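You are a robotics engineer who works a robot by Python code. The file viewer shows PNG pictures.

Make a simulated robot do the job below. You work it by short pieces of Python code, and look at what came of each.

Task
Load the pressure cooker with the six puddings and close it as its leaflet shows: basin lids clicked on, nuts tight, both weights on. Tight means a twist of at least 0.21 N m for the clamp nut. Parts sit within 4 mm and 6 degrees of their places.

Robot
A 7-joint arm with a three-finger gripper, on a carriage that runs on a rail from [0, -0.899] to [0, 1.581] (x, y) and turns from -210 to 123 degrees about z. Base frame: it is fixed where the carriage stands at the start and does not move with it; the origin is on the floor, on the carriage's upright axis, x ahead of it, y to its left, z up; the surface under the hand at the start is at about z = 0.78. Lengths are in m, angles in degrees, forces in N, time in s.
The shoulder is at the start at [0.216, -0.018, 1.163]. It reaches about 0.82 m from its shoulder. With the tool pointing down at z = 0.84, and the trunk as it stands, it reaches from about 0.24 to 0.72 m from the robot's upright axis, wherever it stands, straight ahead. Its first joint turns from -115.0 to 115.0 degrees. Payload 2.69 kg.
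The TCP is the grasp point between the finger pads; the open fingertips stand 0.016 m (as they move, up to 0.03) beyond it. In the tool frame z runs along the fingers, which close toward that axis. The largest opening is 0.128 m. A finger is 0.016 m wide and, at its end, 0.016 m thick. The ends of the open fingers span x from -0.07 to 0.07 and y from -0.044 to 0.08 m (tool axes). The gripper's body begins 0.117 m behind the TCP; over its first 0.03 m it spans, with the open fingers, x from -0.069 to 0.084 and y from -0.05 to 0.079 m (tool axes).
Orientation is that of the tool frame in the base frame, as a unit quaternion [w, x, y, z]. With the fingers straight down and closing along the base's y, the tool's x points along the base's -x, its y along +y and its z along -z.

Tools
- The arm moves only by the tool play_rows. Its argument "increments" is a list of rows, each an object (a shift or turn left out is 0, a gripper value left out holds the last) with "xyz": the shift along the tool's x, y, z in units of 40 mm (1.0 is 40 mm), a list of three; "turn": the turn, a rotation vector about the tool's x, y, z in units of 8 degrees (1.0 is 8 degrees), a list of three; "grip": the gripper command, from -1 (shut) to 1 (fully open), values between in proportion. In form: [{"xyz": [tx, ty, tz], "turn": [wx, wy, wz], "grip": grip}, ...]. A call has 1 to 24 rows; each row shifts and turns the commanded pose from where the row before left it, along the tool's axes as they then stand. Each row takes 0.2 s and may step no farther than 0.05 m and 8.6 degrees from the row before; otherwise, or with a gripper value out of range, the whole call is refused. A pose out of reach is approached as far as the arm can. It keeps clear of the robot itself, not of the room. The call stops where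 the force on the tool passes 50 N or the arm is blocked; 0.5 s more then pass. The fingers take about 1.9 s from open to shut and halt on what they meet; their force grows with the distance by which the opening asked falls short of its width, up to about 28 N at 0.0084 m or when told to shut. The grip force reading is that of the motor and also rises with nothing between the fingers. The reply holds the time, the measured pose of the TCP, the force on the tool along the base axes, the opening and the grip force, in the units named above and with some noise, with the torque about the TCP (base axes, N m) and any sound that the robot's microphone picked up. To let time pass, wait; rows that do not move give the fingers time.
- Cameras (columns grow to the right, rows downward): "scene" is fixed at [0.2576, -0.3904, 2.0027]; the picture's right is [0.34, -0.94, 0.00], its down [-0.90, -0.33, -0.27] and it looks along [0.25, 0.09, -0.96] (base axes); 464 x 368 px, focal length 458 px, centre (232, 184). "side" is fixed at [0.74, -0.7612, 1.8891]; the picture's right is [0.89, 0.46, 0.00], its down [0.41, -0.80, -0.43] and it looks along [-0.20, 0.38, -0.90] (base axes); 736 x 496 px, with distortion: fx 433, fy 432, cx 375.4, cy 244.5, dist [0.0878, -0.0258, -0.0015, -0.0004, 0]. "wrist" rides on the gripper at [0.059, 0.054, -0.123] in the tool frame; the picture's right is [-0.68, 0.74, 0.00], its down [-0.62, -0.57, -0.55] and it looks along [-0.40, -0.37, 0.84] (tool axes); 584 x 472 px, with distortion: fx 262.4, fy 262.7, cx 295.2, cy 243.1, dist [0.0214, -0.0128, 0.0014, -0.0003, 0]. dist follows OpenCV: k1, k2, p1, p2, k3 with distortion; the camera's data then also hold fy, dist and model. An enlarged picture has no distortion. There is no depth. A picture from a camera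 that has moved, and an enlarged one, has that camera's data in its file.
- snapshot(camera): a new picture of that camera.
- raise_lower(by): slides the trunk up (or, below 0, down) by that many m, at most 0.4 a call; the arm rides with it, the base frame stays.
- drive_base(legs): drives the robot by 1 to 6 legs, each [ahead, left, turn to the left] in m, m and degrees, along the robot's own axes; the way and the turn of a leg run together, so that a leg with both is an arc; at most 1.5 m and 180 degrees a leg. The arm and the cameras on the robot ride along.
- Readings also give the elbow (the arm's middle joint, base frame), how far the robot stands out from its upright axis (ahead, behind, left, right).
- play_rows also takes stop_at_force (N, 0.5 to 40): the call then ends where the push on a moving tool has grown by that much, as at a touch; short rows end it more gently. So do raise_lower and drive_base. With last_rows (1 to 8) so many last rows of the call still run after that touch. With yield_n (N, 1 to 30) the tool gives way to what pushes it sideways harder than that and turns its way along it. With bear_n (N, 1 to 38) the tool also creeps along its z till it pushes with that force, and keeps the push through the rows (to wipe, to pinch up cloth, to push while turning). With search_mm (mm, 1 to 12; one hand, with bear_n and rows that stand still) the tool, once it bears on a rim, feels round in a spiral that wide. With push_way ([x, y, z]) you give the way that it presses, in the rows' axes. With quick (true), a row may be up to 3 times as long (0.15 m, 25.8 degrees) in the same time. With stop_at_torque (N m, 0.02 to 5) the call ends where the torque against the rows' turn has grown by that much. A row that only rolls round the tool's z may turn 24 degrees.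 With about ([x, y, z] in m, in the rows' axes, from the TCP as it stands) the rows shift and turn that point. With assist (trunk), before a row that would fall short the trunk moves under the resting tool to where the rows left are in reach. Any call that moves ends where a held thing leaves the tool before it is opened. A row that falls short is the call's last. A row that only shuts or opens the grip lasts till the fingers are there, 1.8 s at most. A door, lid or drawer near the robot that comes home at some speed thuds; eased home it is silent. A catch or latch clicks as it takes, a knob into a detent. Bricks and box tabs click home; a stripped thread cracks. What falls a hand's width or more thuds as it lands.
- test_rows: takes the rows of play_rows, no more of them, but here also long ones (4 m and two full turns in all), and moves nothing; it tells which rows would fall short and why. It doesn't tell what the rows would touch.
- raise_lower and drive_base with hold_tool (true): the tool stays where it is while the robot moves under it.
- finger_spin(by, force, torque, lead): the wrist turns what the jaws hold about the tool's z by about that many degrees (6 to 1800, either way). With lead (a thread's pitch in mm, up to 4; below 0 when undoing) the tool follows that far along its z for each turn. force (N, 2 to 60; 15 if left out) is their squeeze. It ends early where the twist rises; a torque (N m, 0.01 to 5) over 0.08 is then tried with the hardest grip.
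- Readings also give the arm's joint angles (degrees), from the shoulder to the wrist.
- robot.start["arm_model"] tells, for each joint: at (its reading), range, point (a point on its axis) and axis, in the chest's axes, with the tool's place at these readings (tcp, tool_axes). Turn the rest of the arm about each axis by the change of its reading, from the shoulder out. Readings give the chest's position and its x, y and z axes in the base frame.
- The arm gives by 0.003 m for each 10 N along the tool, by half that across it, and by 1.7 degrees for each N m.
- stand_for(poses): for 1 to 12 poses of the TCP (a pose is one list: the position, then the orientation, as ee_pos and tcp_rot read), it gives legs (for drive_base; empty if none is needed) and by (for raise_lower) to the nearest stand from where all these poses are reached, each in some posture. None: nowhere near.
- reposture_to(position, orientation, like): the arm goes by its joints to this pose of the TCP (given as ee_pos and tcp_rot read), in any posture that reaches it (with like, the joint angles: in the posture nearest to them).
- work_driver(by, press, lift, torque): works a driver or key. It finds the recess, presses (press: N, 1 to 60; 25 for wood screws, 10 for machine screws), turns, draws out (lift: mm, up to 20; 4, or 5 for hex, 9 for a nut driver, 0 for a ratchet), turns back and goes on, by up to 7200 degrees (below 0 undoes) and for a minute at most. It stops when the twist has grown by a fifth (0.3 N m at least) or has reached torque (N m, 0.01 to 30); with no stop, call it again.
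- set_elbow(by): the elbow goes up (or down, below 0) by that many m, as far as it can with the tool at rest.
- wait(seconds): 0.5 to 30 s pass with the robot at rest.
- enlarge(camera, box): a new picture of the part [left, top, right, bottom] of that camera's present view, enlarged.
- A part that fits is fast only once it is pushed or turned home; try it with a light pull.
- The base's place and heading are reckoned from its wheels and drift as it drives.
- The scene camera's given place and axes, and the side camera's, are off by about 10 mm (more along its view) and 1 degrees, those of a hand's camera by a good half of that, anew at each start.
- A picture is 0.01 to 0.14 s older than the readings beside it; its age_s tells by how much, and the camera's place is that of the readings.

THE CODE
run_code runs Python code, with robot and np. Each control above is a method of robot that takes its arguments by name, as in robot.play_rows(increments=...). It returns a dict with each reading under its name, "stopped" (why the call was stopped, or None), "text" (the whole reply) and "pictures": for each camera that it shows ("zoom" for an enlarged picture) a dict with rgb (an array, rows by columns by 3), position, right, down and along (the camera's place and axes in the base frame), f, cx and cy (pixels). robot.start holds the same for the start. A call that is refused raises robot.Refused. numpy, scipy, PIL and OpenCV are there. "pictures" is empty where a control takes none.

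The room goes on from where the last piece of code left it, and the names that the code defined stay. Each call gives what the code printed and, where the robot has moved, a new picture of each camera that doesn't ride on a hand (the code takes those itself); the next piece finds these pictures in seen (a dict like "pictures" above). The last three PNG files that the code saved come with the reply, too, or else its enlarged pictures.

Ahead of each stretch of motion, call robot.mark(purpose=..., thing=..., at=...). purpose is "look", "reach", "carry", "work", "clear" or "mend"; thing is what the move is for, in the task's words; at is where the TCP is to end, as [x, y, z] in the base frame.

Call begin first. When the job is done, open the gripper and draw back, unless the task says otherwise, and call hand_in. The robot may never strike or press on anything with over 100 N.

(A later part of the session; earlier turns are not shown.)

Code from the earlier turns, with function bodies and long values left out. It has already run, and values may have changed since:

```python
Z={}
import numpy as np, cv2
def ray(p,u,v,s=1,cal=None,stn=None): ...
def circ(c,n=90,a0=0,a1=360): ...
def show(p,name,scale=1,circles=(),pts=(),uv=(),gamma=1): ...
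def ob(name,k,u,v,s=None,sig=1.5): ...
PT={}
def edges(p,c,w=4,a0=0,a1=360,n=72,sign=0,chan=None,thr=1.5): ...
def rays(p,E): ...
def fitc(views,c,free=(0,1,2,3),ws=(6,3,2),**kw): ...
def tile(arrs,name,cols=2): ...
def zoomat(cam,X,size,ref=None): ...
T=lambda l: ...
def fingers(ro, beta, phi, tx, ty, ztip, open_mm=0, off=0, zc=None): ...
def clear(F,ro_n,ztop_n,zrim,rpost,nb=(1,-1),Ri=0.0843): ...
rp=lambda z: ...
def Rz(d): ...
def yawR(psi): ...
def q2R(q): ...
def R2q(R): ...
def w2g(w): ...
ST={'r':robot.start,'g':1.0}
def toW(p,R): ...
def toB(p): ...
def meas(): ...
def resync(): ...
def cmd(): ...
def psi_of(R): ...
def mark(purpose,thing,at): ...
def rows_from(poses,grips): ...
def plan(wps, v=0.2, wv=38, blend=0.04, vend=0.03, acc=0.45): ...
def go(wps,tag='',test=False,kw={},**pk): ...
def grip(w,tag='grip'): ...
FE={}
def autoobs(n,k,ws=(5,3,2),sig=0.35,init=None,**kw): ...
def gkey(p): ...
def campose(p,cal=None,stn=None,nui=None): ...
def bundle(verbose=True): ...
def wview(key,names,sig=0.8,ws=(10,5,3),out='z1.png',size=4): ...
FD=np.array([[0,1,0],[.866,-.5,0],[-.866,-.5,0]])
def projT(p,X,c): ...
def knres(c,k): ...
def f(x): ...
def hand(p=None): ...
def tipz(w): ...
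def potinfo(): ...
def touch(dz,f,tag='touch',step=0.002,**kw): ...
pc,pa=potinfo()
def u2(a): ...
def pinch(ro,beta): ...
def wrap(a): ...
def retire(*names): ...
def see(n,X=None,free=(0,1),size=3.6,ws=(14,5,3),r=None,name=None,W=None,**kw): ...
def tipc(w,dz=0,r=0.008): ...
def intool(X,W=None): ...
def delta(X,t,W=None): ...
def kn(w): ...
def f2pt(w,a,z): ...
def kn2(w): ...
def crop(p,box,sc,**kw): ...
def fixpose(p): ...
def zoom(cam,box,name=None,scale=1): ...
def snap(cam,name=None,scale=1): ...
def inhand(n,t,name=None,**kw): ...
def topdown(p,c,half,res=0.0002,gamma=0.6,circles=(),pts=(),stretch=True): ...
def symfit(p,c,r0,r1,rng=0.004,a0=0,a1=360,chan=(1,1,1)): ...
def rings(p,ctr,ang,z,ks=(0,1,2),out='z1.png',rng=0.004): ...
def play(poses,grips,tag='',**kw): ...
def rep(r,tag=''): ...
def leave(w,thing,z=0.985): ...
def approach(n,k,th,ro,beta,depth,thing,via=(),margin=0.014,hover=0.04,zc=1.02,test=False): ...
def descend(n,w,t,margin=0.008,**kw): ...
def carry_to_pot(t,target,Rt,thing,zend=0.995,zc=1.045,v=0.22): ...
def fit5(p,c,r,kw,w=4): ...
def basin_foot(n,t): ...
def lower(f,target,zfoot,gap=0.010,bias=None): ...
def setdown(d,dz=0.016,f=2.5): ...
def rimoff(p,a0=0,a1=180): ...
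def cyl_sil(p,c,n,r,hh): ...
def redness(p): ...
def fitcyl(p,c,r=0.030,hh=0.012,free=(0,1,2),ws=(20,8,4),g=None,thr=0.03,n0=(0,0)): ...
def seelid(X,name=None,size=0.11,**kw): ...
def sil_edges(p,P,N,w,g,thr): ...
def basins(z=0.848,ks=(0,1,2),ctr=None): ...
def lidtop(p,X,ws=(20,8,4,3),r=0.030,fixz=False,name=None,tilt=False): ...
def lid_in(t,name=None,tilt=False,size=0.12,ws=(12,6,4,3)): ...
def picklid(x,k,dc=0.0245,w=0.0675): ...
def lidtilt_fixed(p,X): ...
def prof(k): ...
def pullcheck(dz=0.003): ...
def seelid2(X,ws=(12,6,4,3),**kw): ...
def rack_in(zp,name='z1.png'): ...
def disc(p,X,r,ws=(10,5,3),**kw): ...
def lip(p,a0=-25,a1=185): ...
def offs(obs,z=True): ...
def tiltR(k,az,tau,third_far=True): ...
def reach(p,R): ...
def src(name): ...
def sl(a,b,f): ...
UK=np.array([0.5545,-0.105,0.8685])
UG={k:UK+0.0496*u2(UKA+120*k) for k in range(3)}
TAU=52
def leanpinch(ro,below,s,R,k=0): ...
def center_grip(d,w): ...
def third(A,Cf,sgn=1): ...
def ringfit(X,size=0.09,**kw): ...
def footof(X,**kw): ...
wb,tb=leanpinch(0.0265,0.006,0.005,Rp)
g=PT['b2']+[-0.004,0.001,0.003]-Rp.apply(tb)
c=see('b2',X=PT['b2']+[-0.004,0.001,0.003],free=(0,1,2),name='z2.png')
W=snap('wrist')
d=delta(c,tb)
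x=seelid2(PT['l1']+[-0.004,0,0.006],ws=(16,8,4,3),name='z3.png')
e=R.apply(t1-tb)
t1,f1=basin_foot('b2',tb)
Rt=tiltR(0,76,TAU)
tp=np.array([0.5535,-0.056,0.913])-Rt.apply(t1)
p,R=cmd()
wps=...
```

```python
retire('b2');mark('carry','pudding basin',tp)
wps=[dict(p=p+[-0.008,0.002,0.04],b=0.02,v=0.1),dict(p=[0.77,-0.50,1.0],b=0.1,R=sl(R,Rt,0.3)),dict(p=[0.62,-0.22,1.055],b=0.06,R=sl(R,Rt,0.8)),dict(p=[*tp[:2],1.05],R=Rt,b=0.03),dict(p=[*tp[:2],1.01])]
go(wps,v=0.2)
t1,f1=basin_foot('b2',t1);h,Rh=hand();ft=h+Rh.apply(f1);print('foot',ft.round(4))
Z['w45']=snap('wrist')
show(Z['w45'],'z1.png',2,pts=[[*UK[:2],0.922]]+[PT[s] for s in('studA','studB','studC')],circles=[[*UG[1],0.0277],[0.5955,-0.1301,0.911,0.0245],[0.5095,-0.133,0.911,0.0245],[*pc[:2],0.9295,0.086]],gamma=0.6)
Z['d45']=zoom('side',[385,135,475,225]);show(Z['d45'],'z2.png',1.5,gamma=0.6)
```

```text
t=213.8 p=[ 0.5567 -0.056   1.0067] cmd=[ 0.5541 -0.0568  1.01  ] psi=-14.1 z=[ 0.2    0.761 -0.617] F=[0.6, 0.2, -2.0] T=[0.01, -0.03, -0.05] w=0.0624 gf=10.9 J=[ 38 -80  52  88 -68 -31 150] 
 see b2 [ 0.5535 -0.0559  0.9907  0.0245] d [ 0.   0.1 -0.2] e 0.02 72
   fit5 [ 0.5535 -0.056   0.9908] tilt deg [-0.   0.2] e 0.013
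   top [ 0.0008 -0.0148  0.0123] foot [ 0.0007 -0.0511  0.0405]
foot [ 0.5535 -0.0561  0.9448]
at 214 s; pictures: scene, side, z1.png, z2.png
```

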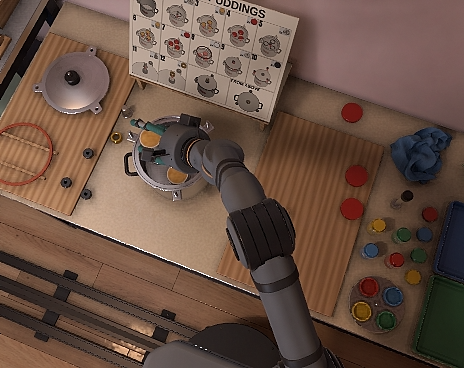

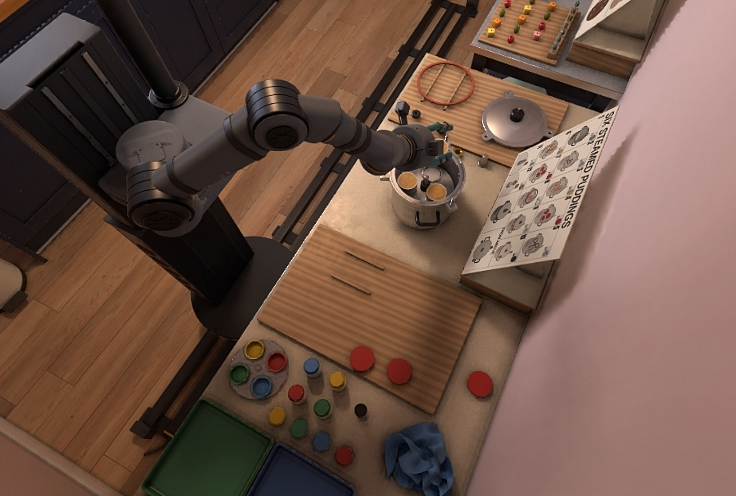

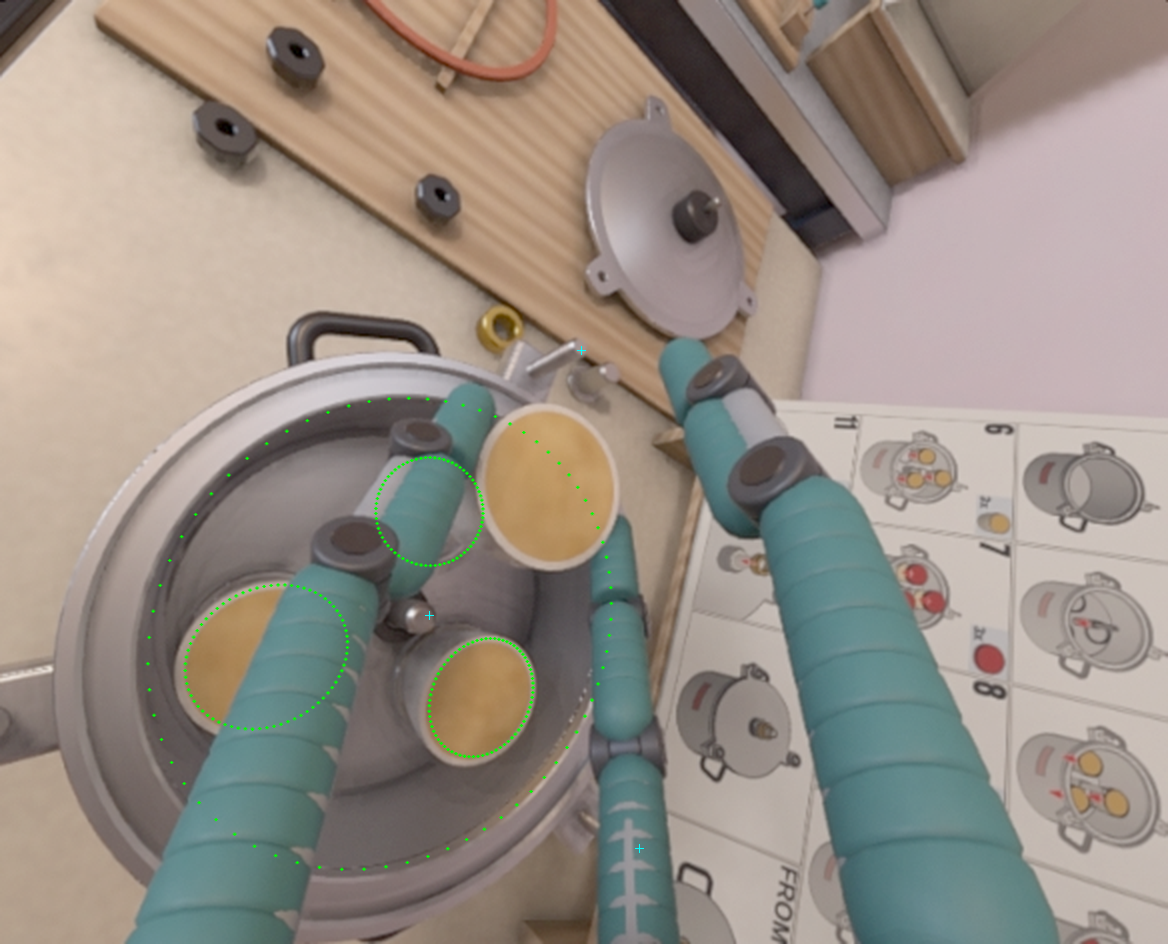

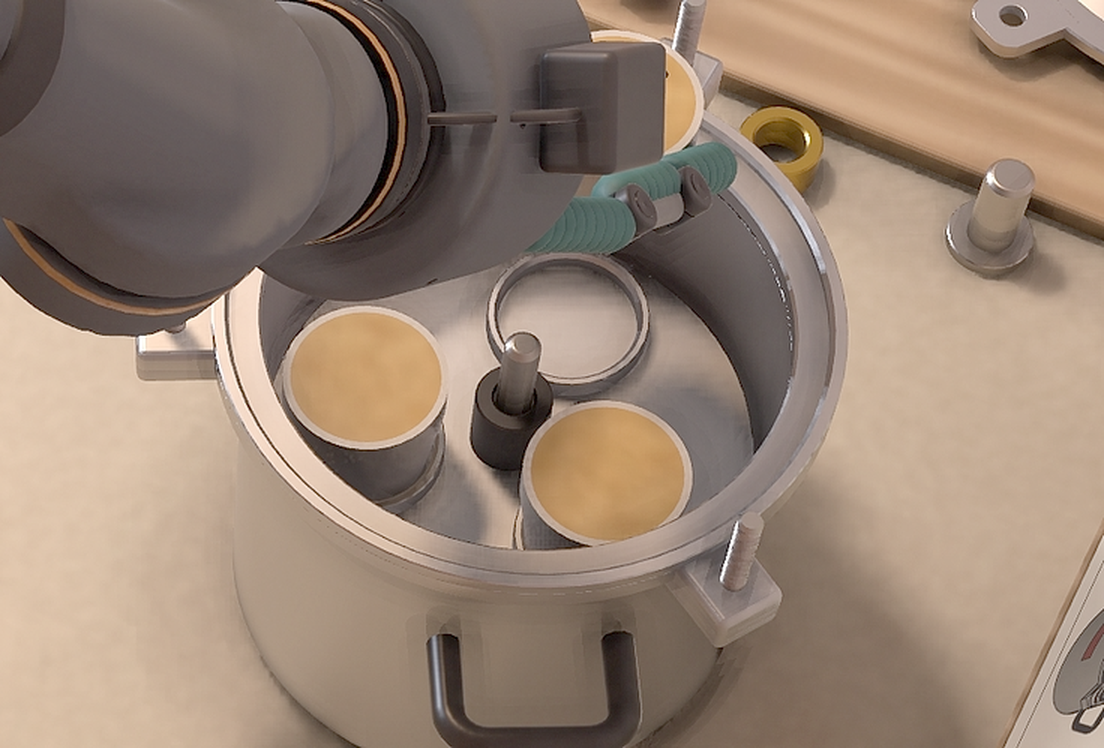

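```python
cB,fB,nB=footof([0.5955,-0.1301,0.911]);rB=fB+0.004*nB;rA=rB+[-0.0435,0.0739,0.003];print(rB.round(4),rA.round(4))
qA=zoomat('wrist',rA,0.09);a=show(qA,None,1,[[*rA,0.0277]],gamma=0.6)
Z['L1']=zoom('wrist',[85,5,175,85]);Z['L2']=zoom('wrist',[225,140,315,215]);Z['L3']=zoom('wrist',[280,40,390,180]);Z['L4']=zoom('wrist',[175,0,290,120])
tile([a,show(Z['L1'],None,1,gamma=0.7),show(Z['L2'],None,1,gamma=0.8),show(Z['L4'],None,1,gamma=0.8)],'z1.png');show(Z['L3'],'z2.png',1.5)
```

```text
see b3 [ 0.5954 -0.1318  0.9103  0.0245] d [-0.1 -1.7 -0.7] e 0.21 72
   fit5 [ 0.5949 -0.1318  0.9113] tilt deg [ 0.3 -2.7] e 0.014
[ 0.5947 -0.1299  0.8693] [ 0.5512 -0.056   0.8723]
at 214 s; pictures: z1.png, z2.png
```

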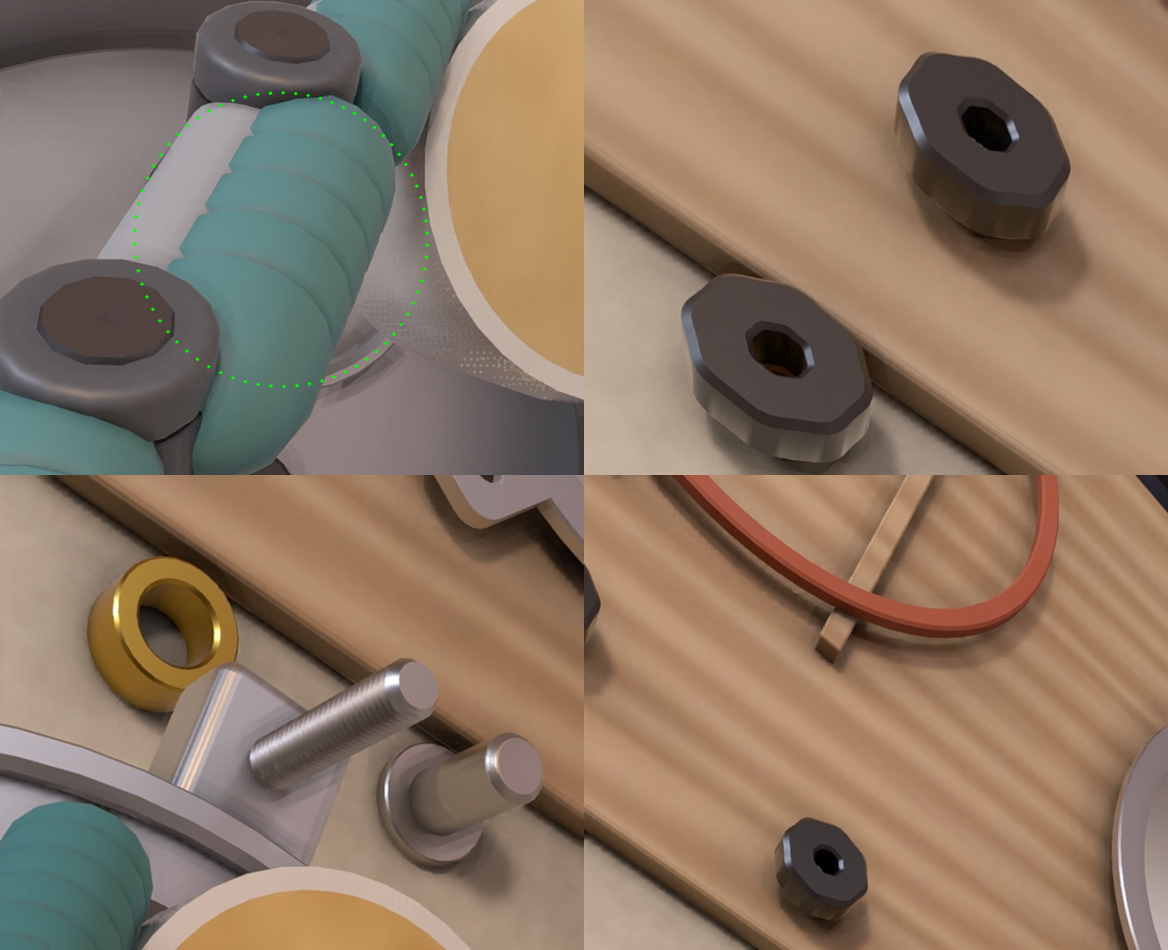

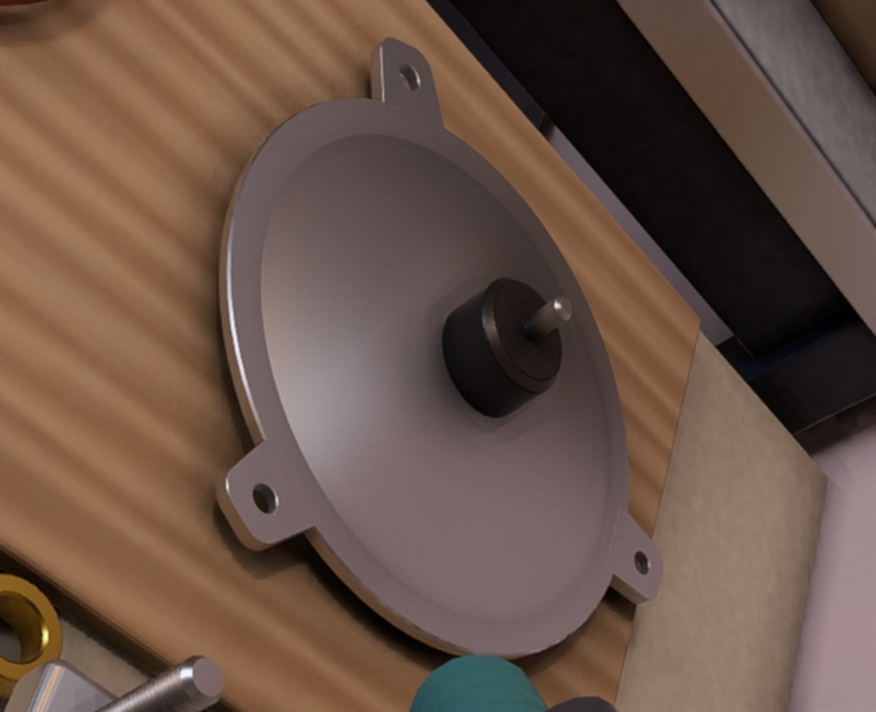

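```python
tp=lower(f1,rA,0.8685,gap=0.013)
t1,f1=basin_foot('b2',t1);h,Rh=hand();ft=h+Rh.apply(f1);print('foot',ft.round(4))
cB,fB,nB=footof(cB);rB=fB+0.004*nB;rA=rB+[-0.0435,0.0739,0.003];print(rB.round(4),rA.round(4))
qA=zoomat('wrist',rA,0.09);a=show(qA,'z1.png',1.5,[[*rA,0.0277]],gamma=0.6)
Z['d46']=zoom('side',[385,135,475,225]);show(Z['d46'],'z2.png',1.5,gamma=0.6)
```

```text
t=215.1 p=[ 0.5536 -0.0562  0.9424] cmd=[ 0.5518 -0.0566  0.9467] psi=-14.1 z=[ 0.2    0.763 -0.615] F=[0.5, -0.5, -1.7] T=[-0.02, -0.04, -0.02] w=0.0624 gf=10.9 J=[ 42 -84  63  82 -58 -32 140] 
 see b2 [ 0.5512 -0.0558  0.9274  0.0245] d [ 0.   0.  -0.1] e 0.02 72
   fit5 [ 0.5511 -0.0558  0.9275] tilt deg [-0.   0.2] e 0.014
   top [ 0.0008 -0.0148  0.0123] foot [ 0.0008 -0.0511  0.0405]
foot [ 0.5511 -0.056   0.8815]
 see b3 [ 0.5975 -0.1331  0.9078  0.0245] d [ 2.6 -1.2 -3.4] e 0.11 48
   fit5 [ 0.5949 -0.132   0.9121] tilt deg [ 0.3 -2.7] e 0.015
[ 0.5947 -0.1301  0.8701] [ 0.5512 -0.0562  0.8731]
at 215 s; pictures: scene, side, z1.png, z2.png
```

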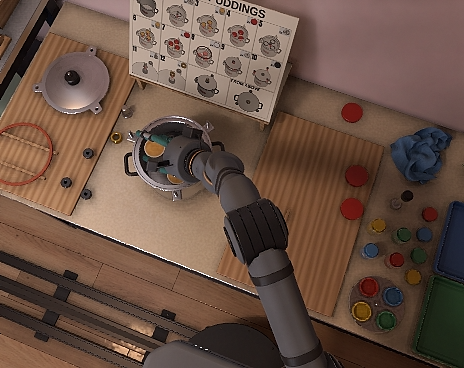

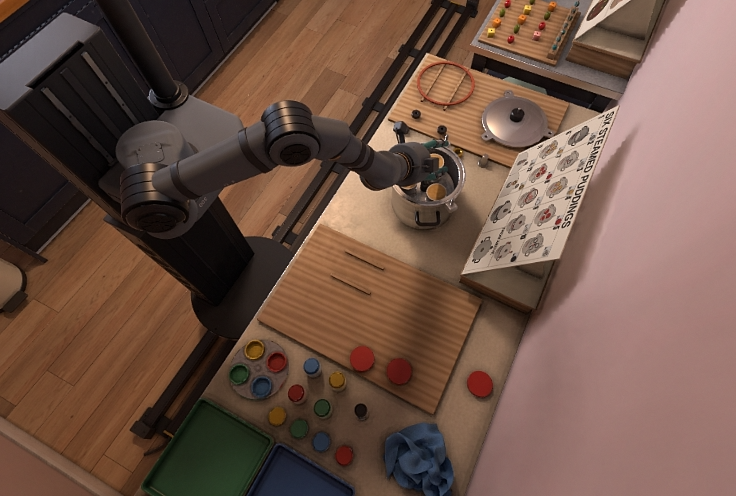

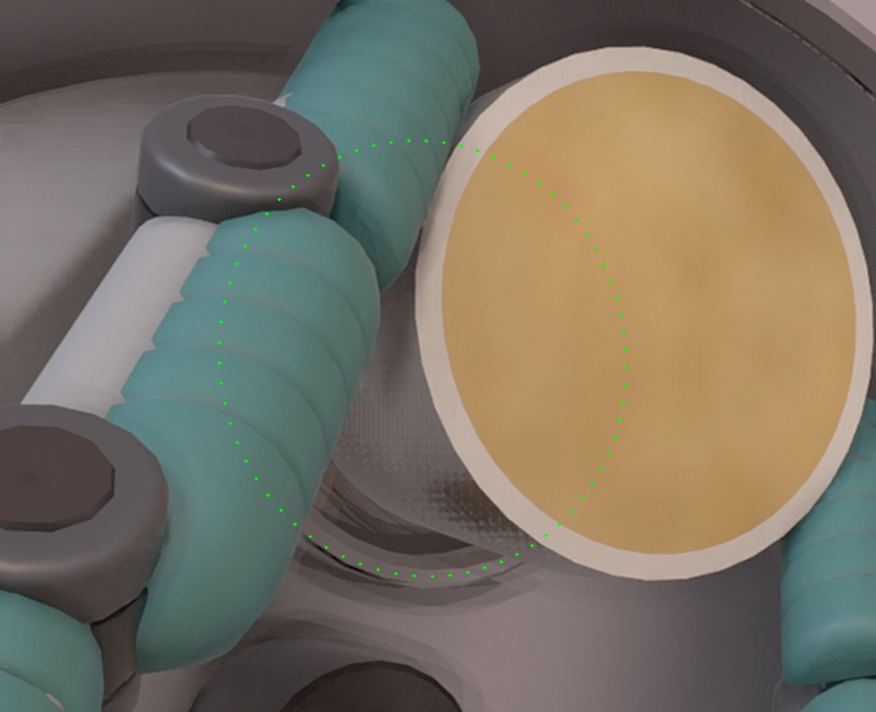

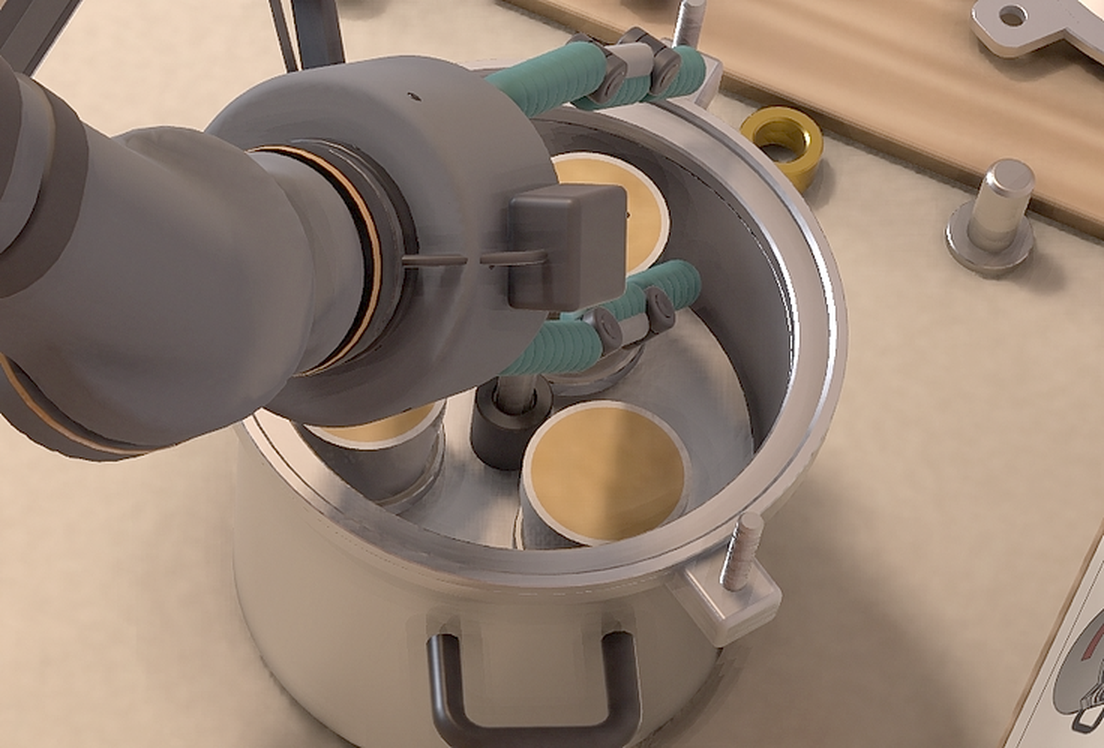

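```python
setdown([0,-0.0005],dz=0.0201,f=2.5)
t1,f1=basin_foot('b2',t1);h,Rh=hand();ft=h+Rh.apply(f1);print('foot',ft.round(4))
cB,fB,nB=footof(cB)
q=zoom('wrist',[150,170,340,350]);show(q,'z1.png',1.5,gamma=0.6)
Z['d47']=zoom('side',[385,135,475,225]);show(Z['d47'],'z2.png',1.5,gamma=0.6)
```

```text
touch t=217.7 p=[ 0.5534 -0.057   0.9276] cmd=[ 0.5518 -0.0571  0.9319] psi=-14.2 z=[ 0.198  0.763 -0.615] F=[0.1, -0.9, 0.2] T=[0.03, 0.01, 0.01] w=0.0624 gf=11.2 J=[ 42 -85  66  81 -56 -33 138] stopped in row 10: the force on the tool changed by as much as was asked; the commanded pose now lies on the row's line, as far along as the tool got
 see b2 [ 0.5512 -0.0562  0.9125  0.0245] d [ 0.1  0.1 -0.2] e 0.04 72
   fit5 [ 0.5511 -0.0563  0.9127] tilt deg [-0.   0.4] e 0.013
   top [ 0.0008 -0.0147  0.0124] foot [ 0.0008 -0.0512  0.0404]
foot [ 0.5511 -0.0566  0.8667]
 see b3 [ 0.5953 -0.1298  0.9127  0.0245] d [0.4 2.3 0.6] e 0.01 38
   fit5 [ 0.5951 -0.1297  0.9129] tilt deg [ 0.1 -0.1] e 0.013
at 218 s; pictures: scene, side, z1.png, z2.png
```

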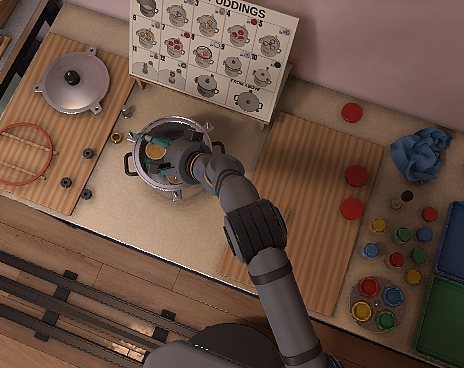

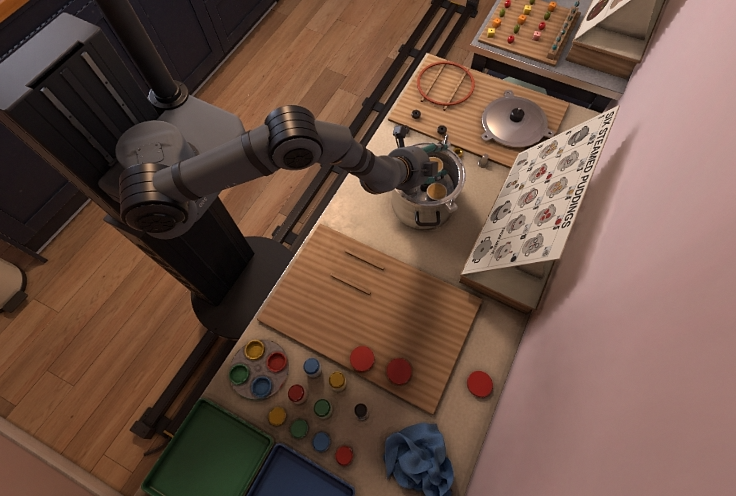

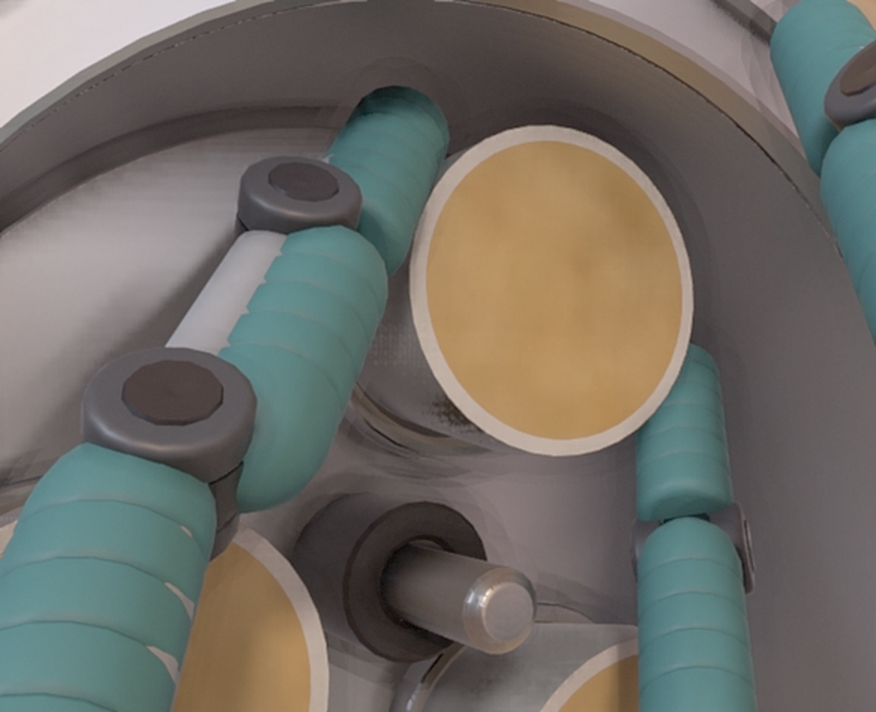

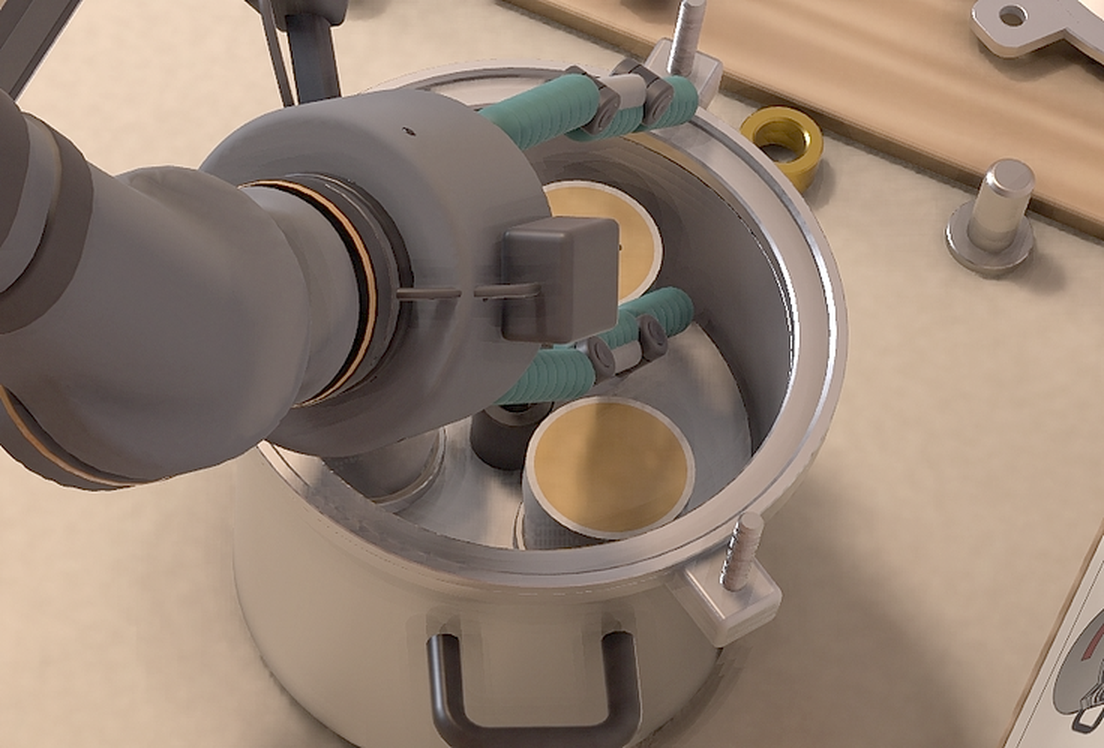

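```python
p,R=cmd();mark('clear','pudding basin',[*p[:2],1.0]);grip(0.068)
cA,fA,nA=footof([0.5511,-0.0563,0.9127]);cB,fB,nB=footof([0.5951,-0.1297,0.9129]);AB=cA-cB;print('AB',AB.round(4))
Z['d48']=zoom('side',[385,135,475,225])
go([dict(p=[*p[:2],0.985])],v=0.14,vend=0.12)
TL=57;Rp=tiltR(0,-10,TL);wl,tl=leanpinch(0.0297,0.003,-0.0005,Rp);g=PT['l1']-Rp.apply(tl);az=Rp.apply([0,0,1]);print(wl,tl,g)
wps=[dict(p=[*p[:2],1.035],b=0.03),dict(p=[0.62,-0.22,1.035],w=wl+0.012,b=0.06,R=sl(R,Rp,0.25)),dict(p=g-az*0.16+[0.01,0,0.05],R=sl(R,Rp,0.85),b=0.08),dict(p=g-az*0.06+[0,0,0.018],R=Rp,b=0.02),dict(p=g-az*0.03+[0,0,0.012])]
go(wps+[dict(p=g)],v=0.22,test=True)
```

```text
grip t=218.2 p=[ 0.5534 -0.057   0.9275] cmd=[ 0.5518 -0.0571  0.9319] psi=-14.2 z=[ 0.198  0.763 -0.615] F=[-0.5, -0.3, -1.0] T=[-0.02, -0.03, 0.01] w=0.0675 gf=0.1 J=[ 42 -85  65  81 -56 -33 138] mean force: [0.21, 0.23, 0.08]
 see b3 [ 0.5513 -0.0564  0.9127  0.0245] d [ 0.2 -0.1 -0. ] e 0.02 72
   fit5 [ 0.5513 -0.0564  0.9128] tilt deg [ 0.2 -0. ] e 0.011
 see b3 [ 0.5954 -0.1298  0.9126  0.0245] d [ 0.3 -0.1 -0.3] e 0.02 37
   fit5 [ 0.5955 -0.1299  0.9122] tilt deg [0.5 0.3] e 0.016
AB [-0.0443  0.0735  0.0006]
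 t=219.3 p=[ 0.5531 -0.0583  0.9796] cmd=[ 0.5518 -0.0571  0.985 ] psi=-14.2 z=[ 0.198  0.763 -0.615] F=[-0.3, 0.2, -0.7] T=[-0.01, 0.02, 0.0] w=0.0675 gf=0.2 J=[ 39 -81  56  88 -61 -32 143] 
0.07106442059379556 [-4.99600361e-19 -1.92500934e-02  1.95513660e-02] [ 0.88506218 -0.50669855  0.82047477]
19 rows; every row is in reach
at 219 s; pictures: scene, side, 845_zoom.png, 847_zoom.png, 848_zoom.png
```

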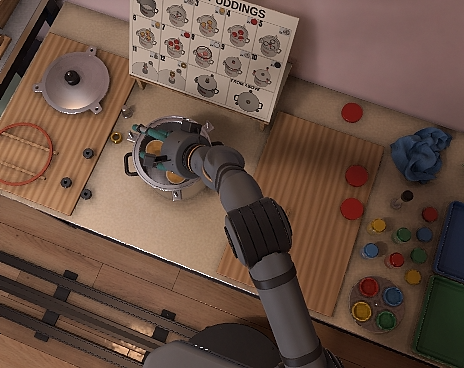

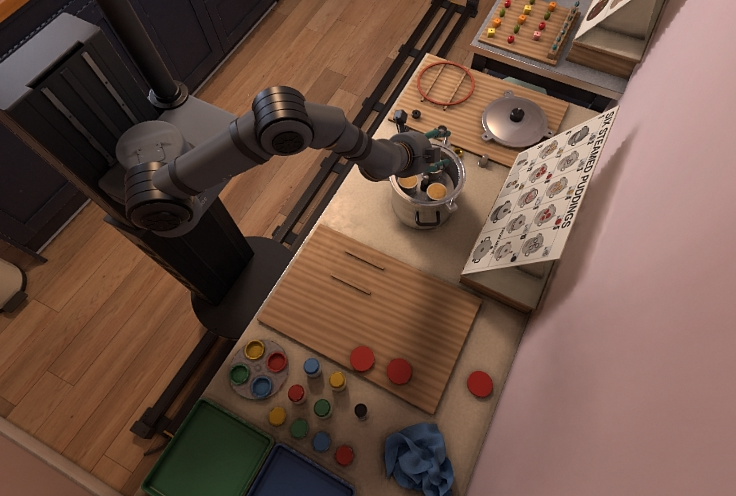

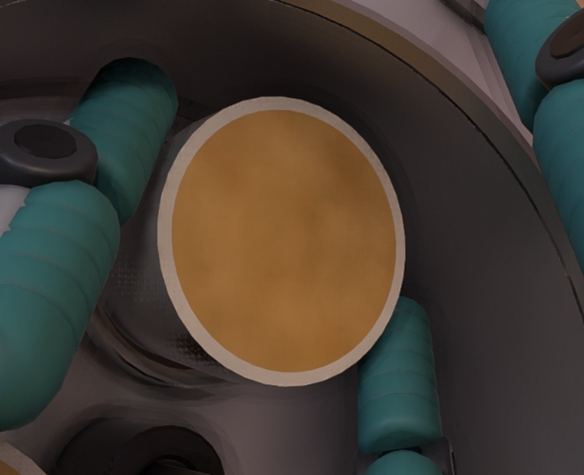

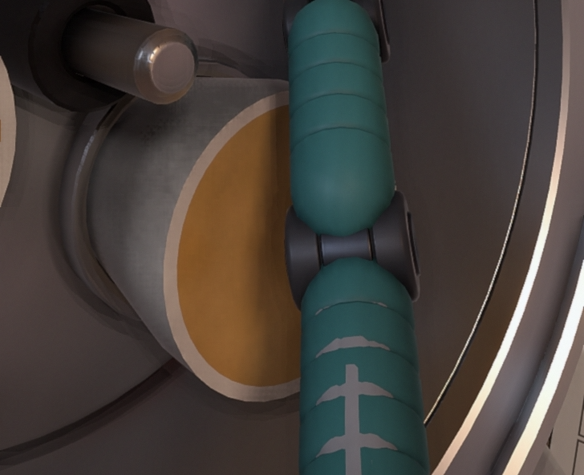

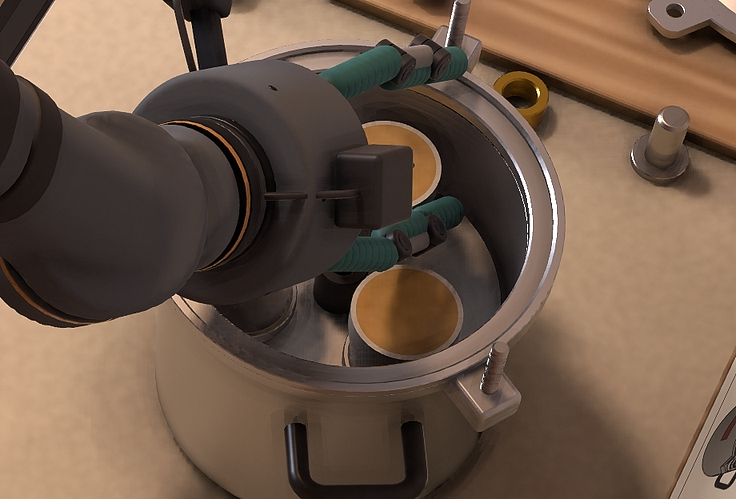

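```python
cA,fA,nA=footof(cA);cB,fB,nB=footof(cB);AB2=cA-cB;print('AB',AB2.round(4))
mark('reach','basin lid',g);go(wps,v=0.22)
x=seelid2(PT['l1'],ws=(16,8,4,3),name='z2.png');W=snap('wrist');Z['wl1']=W
d=delta(x,tl);print(d.round(4))
show(W,'z1.png',1.6,circles=[[*x,0.03]],pts=[[0.9457,y,0.7825] for y in(-0.45,-0.5,-0.55)],gamma=0.7)
```

```text
see b3 [ 0.5522 -0.0554  0.9134  0.0245] d [0.9 1.  0.6] e 0.02 52
   fit5 [ 0.5522 -0.0554  0.9134] tilt deg [ 0.3 -0.1] e 0.013
 see b3 [ 0.5964 -0.1288  0.9129  0.0245] d [0.9 1.1 0.6] e 0.02 72
   fit5 [ 0.5963 -0.1287  0.9132] tilt deg [ 0.3 -0.1] e 0.014
AB [-0.0441  0.0733  0.0002]
 t=222.9 p=[ 0.7383 -0.4303  0.9643] cmd=[ 0.7383 -0.4303  0.9643] psi=-76.7 z=[ 0.8    0.183 -0.571] F=[-0.2, 0.6, -0.6] T=[0.02, 0.05, -0.01] w=0.0826 gf=0.1 J=[ 107 -121   83   33  -11   10   96] the upper arm leant on something, up to 60 N | hardest press of base, trunk or arm so far: 59 N | stops so far: 1 | stopped in row 13: the arm was blocked (upper arm on the robot's body); the commanded pose is now the measured one
  lid [ 0.8917 -0.5086  0.7922] d [ 0.8 -0.9 -1.5] tilt [0. 0.] e 0.073 150
[ 0.1484 -0.0794 -0.1452]
at 223 s; hardest press of base, trunk or arm so far: 59 N; pictures: scene, side, z2.png, z1.png
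```

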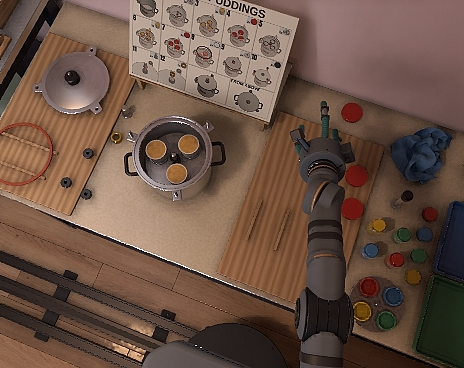

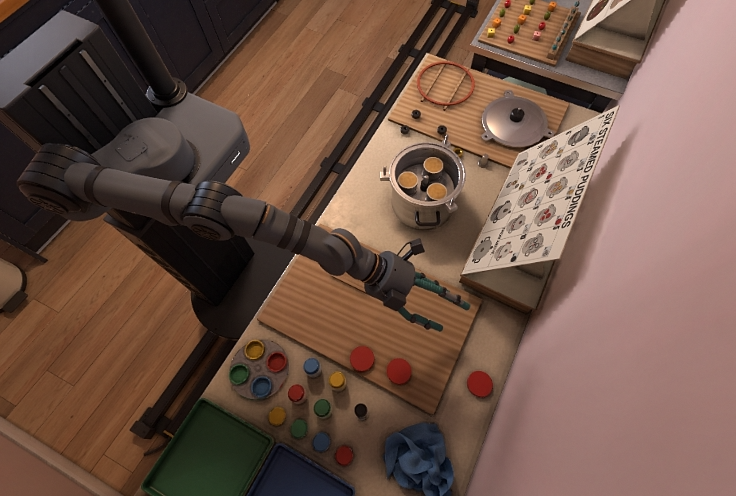

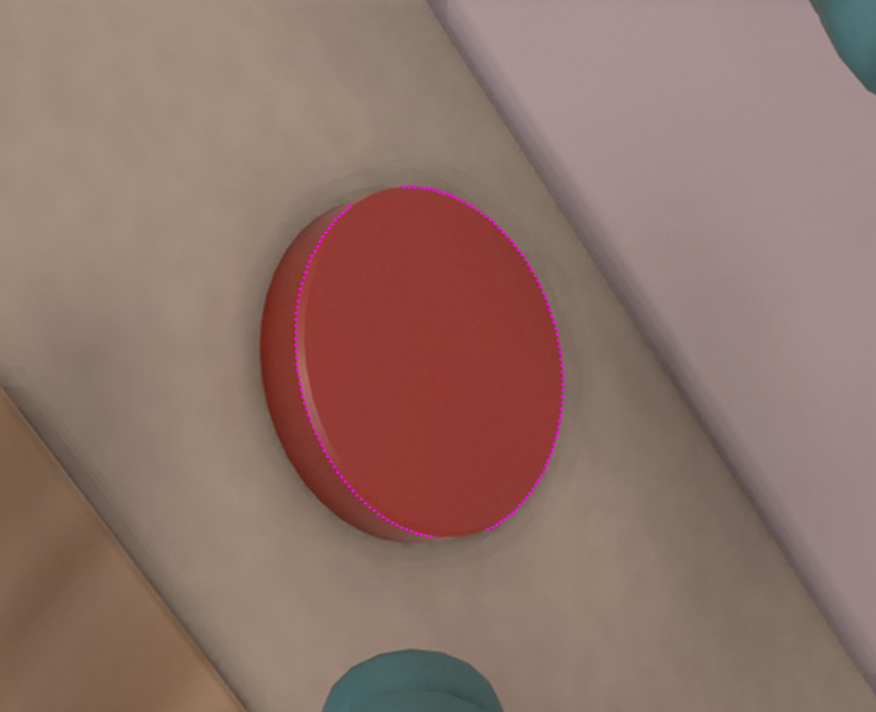

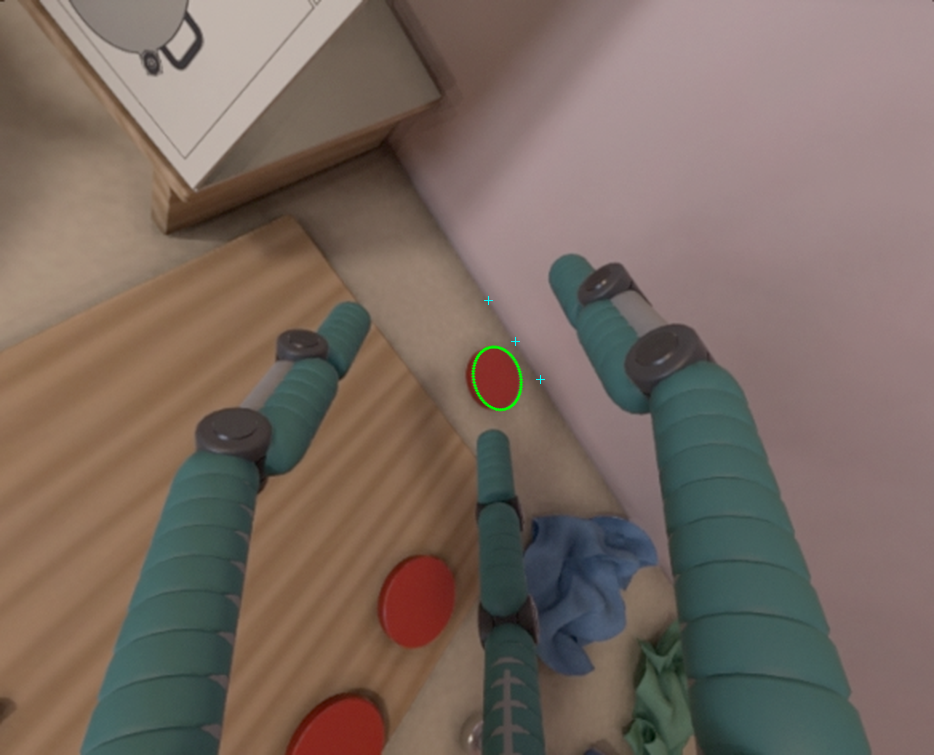

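```python
print(ST['r']['elbow'],ST['r']['chest position'])
p,R=cmd();g=x-Rp.apply(tl)
w1=[dict(p=p+[0.055,-0.012,-0.025],R=sl(R,Rp,0.25))]
go(w1,v=0.1,test=True)
mark('mend','basin lid',w1[0]['p']);r=go(w1,v=0.1,vend=0.08)
```

```text
[0.2965, -0.5337, 1.1959] [-0.0007, -0.4578, 1.1951]
4 rows; every row is in reach
 t=224.2 p=[ 0.7928 -0.4426  0.9379] cmd=[ 0.7933 -0.4423  0.9393] psi=-82.2 z=[ 0.819  0.104 -0.564] F=[-0.5, -0.3, 0.2] T=[0.01, -0.06, 0.02] w=0.0826 gf=0.0 J=[  88 -104   95   14  -30   21  113] the upper arm leant on something, up to 18 N | hardest press of base, trunk or arm so far: 59 N | stops so far: 1
at 224 s; hardest press of base, trunk or arm so far: 59 N; pictures: scene, side
```

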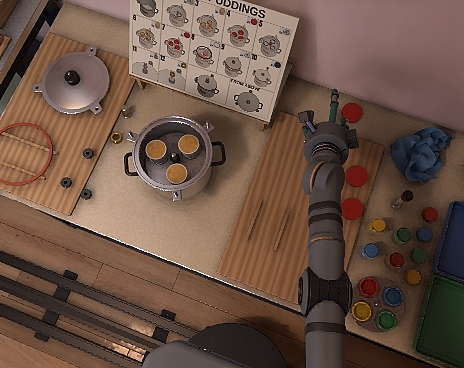

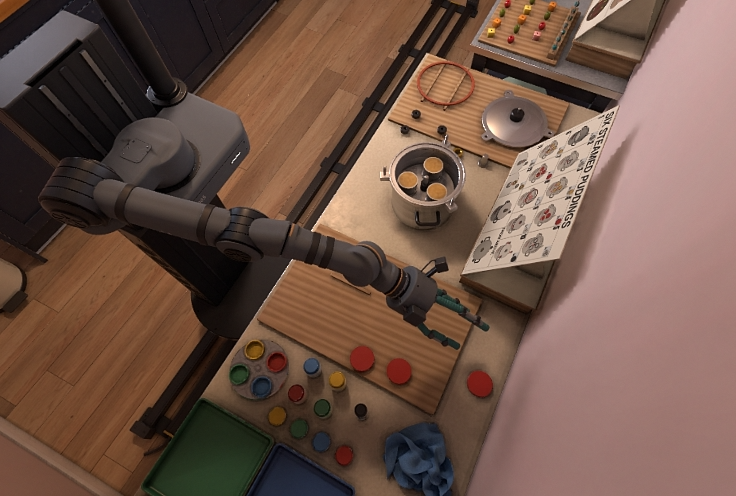

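```python
wps=[dict(p=g-az*0.06+[0,0,0.02],R=Rp,b=0.02),dict(p=g-az*0.03+[0,0,0.012])]
go(wps,v=0.15,test=True)
mark('reach','basin lid',g);go(wps,v=0.15)
x=seelid2(x,ws=(16,8,4,3),name='z2.png');W=snap('wrist');Z['wl1']=W
d=delta(x,tl);print(d.round(4))
show(W,'z1.png',1.6,circles=[[*x,0.03]],pts=[[0.9457,y,x[2]-0.0115] for y in(-0.45,-0.5,-0.55)],gamma=0.7)
```

```text
6 rows; every row is in reach
 t=225.9 p=[ 0.8607 -0.5044  0.8481] cmd=[ 0.8611 -0.5032  0.8473] psi=-100.2 z=[ 0.829 -0.147 -0.54 ] F=[-0.3, 0.1, 0.7] T=[0.0, -0.01, 0.04] w=0.0826 gf=0.0 J=[ 54 -68 107   9 -73  26 162] hardest press of base, trunk or arm so far: 59 N | stops so far: 1
  lid [ 0.8924 -0.5081  0.7909] d [ 0.7  0.5 -1.3] tilt [0. 0.] e 0.068 148
[ 0.0255 -0.0039 -0.0296]
at 226 s; hardest press of base, trunk or arm so far: 59 N; pictures: scene, side, z2.png, z1.png
```

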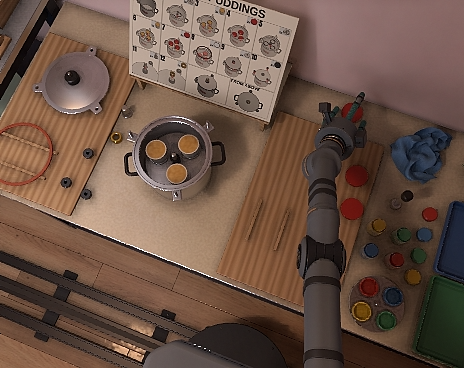

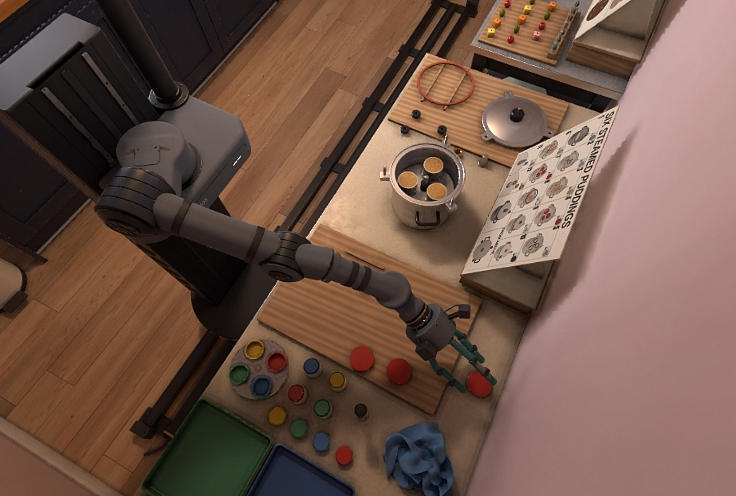

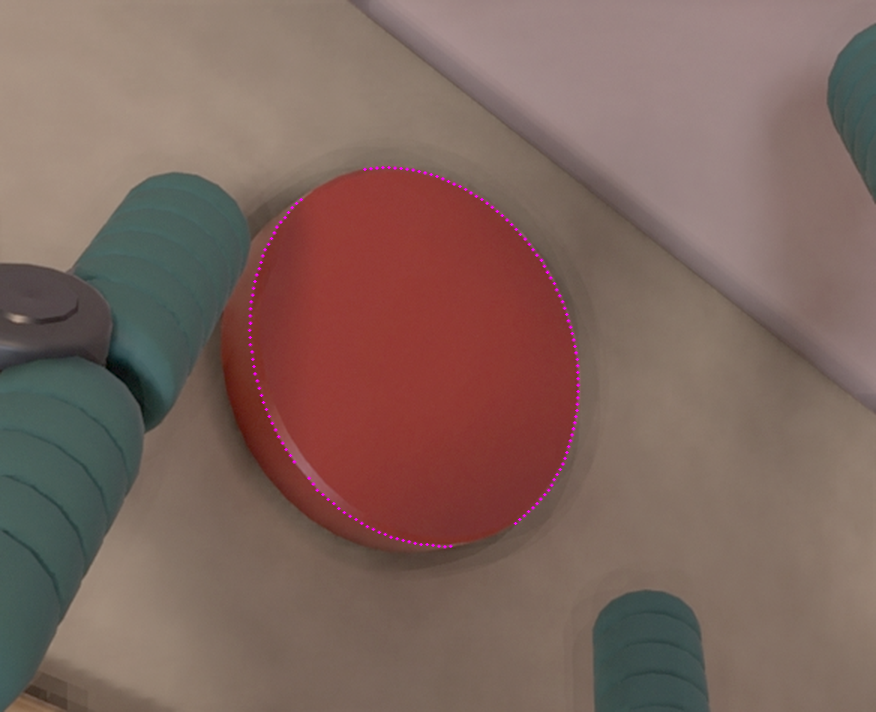

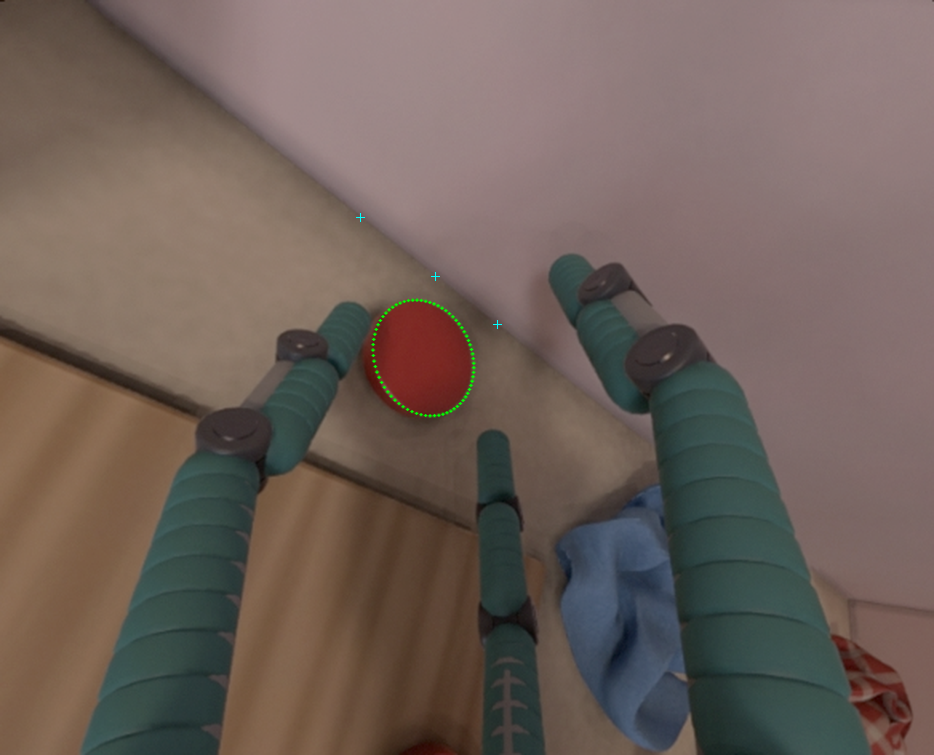

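```python
q=zoomat('wrist',x,0.11);o,_=campose(q);a=np.degrees(np.arctan2(o[1]-x[1],o[0]-x[0]))
for hh in(0.009,0.0115):
    c,e,E=fitc([(q,dict(a0=a-10,a1=a+60))],[*x[:2],x[2]-hh,0.030],free=(2,),ws=(5,3),**FE['l3']['kw']);print('bottom',(x[2]-c[2]).round(4),e)
p,R=cmd()
go([dict(p=p+d+[-0.006,0,0.014],b=0.006),dict(p=p+d+[0,0,0.006],w=wl+0.0075)],v=0.08)
t1,x=lid_in(tl+R.inv().apply([0,0,-0.006]),'z1.png');d=delta(x,tl);print(d.round(4))
q=zoom('wrist',[190,130,420,320]);p,R=cmd();w=ST['r']['grip_width']
show(q,'z2.png',1.5,pts=[p+R.apply((w/2+0.008)*FD[k]+[0,0,tipz(w)-s]) for k in range(3) for s in(0,0.008)],gamma=0.7)
Z['d49']=zoom('side',[440,345,520,410],'z3.png',1.3)
```

```text
bottom 0.0106 0.029055059630259117
bottom 0.0106 0.02905585669540911
 t=227.0 p=[ 0.8863 -0.5066  0.8244] cmd=[ 0.8866 -0.5071  0.8237] psi=-100.2 z=[ 0.829 -0.147 -0.54 ] F=[-0.4, -0.4, 0.7] T=[0.02, 0.03, 0.01] w=0.0785 gf=0.0 J=[ 39 -50 110   7 -74  22 164] hardest press of base, trunk or arm so far: 59 N | stops so far: 1
  lid [ 0.8921 -0.5093  0.7913] d [-0.3 -1.2  0.4] tilt [0. 0.] e 0.08 141
   in tool [-0.0012 -0.024   0.0226] dc 0.0241
[-0.0003 -0.0012 -0.0056]
at 227 s; hardest press of base, trunk or arm so far: 59 N; pictures: scene, side, z1.png, z2.png, z3.png
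```

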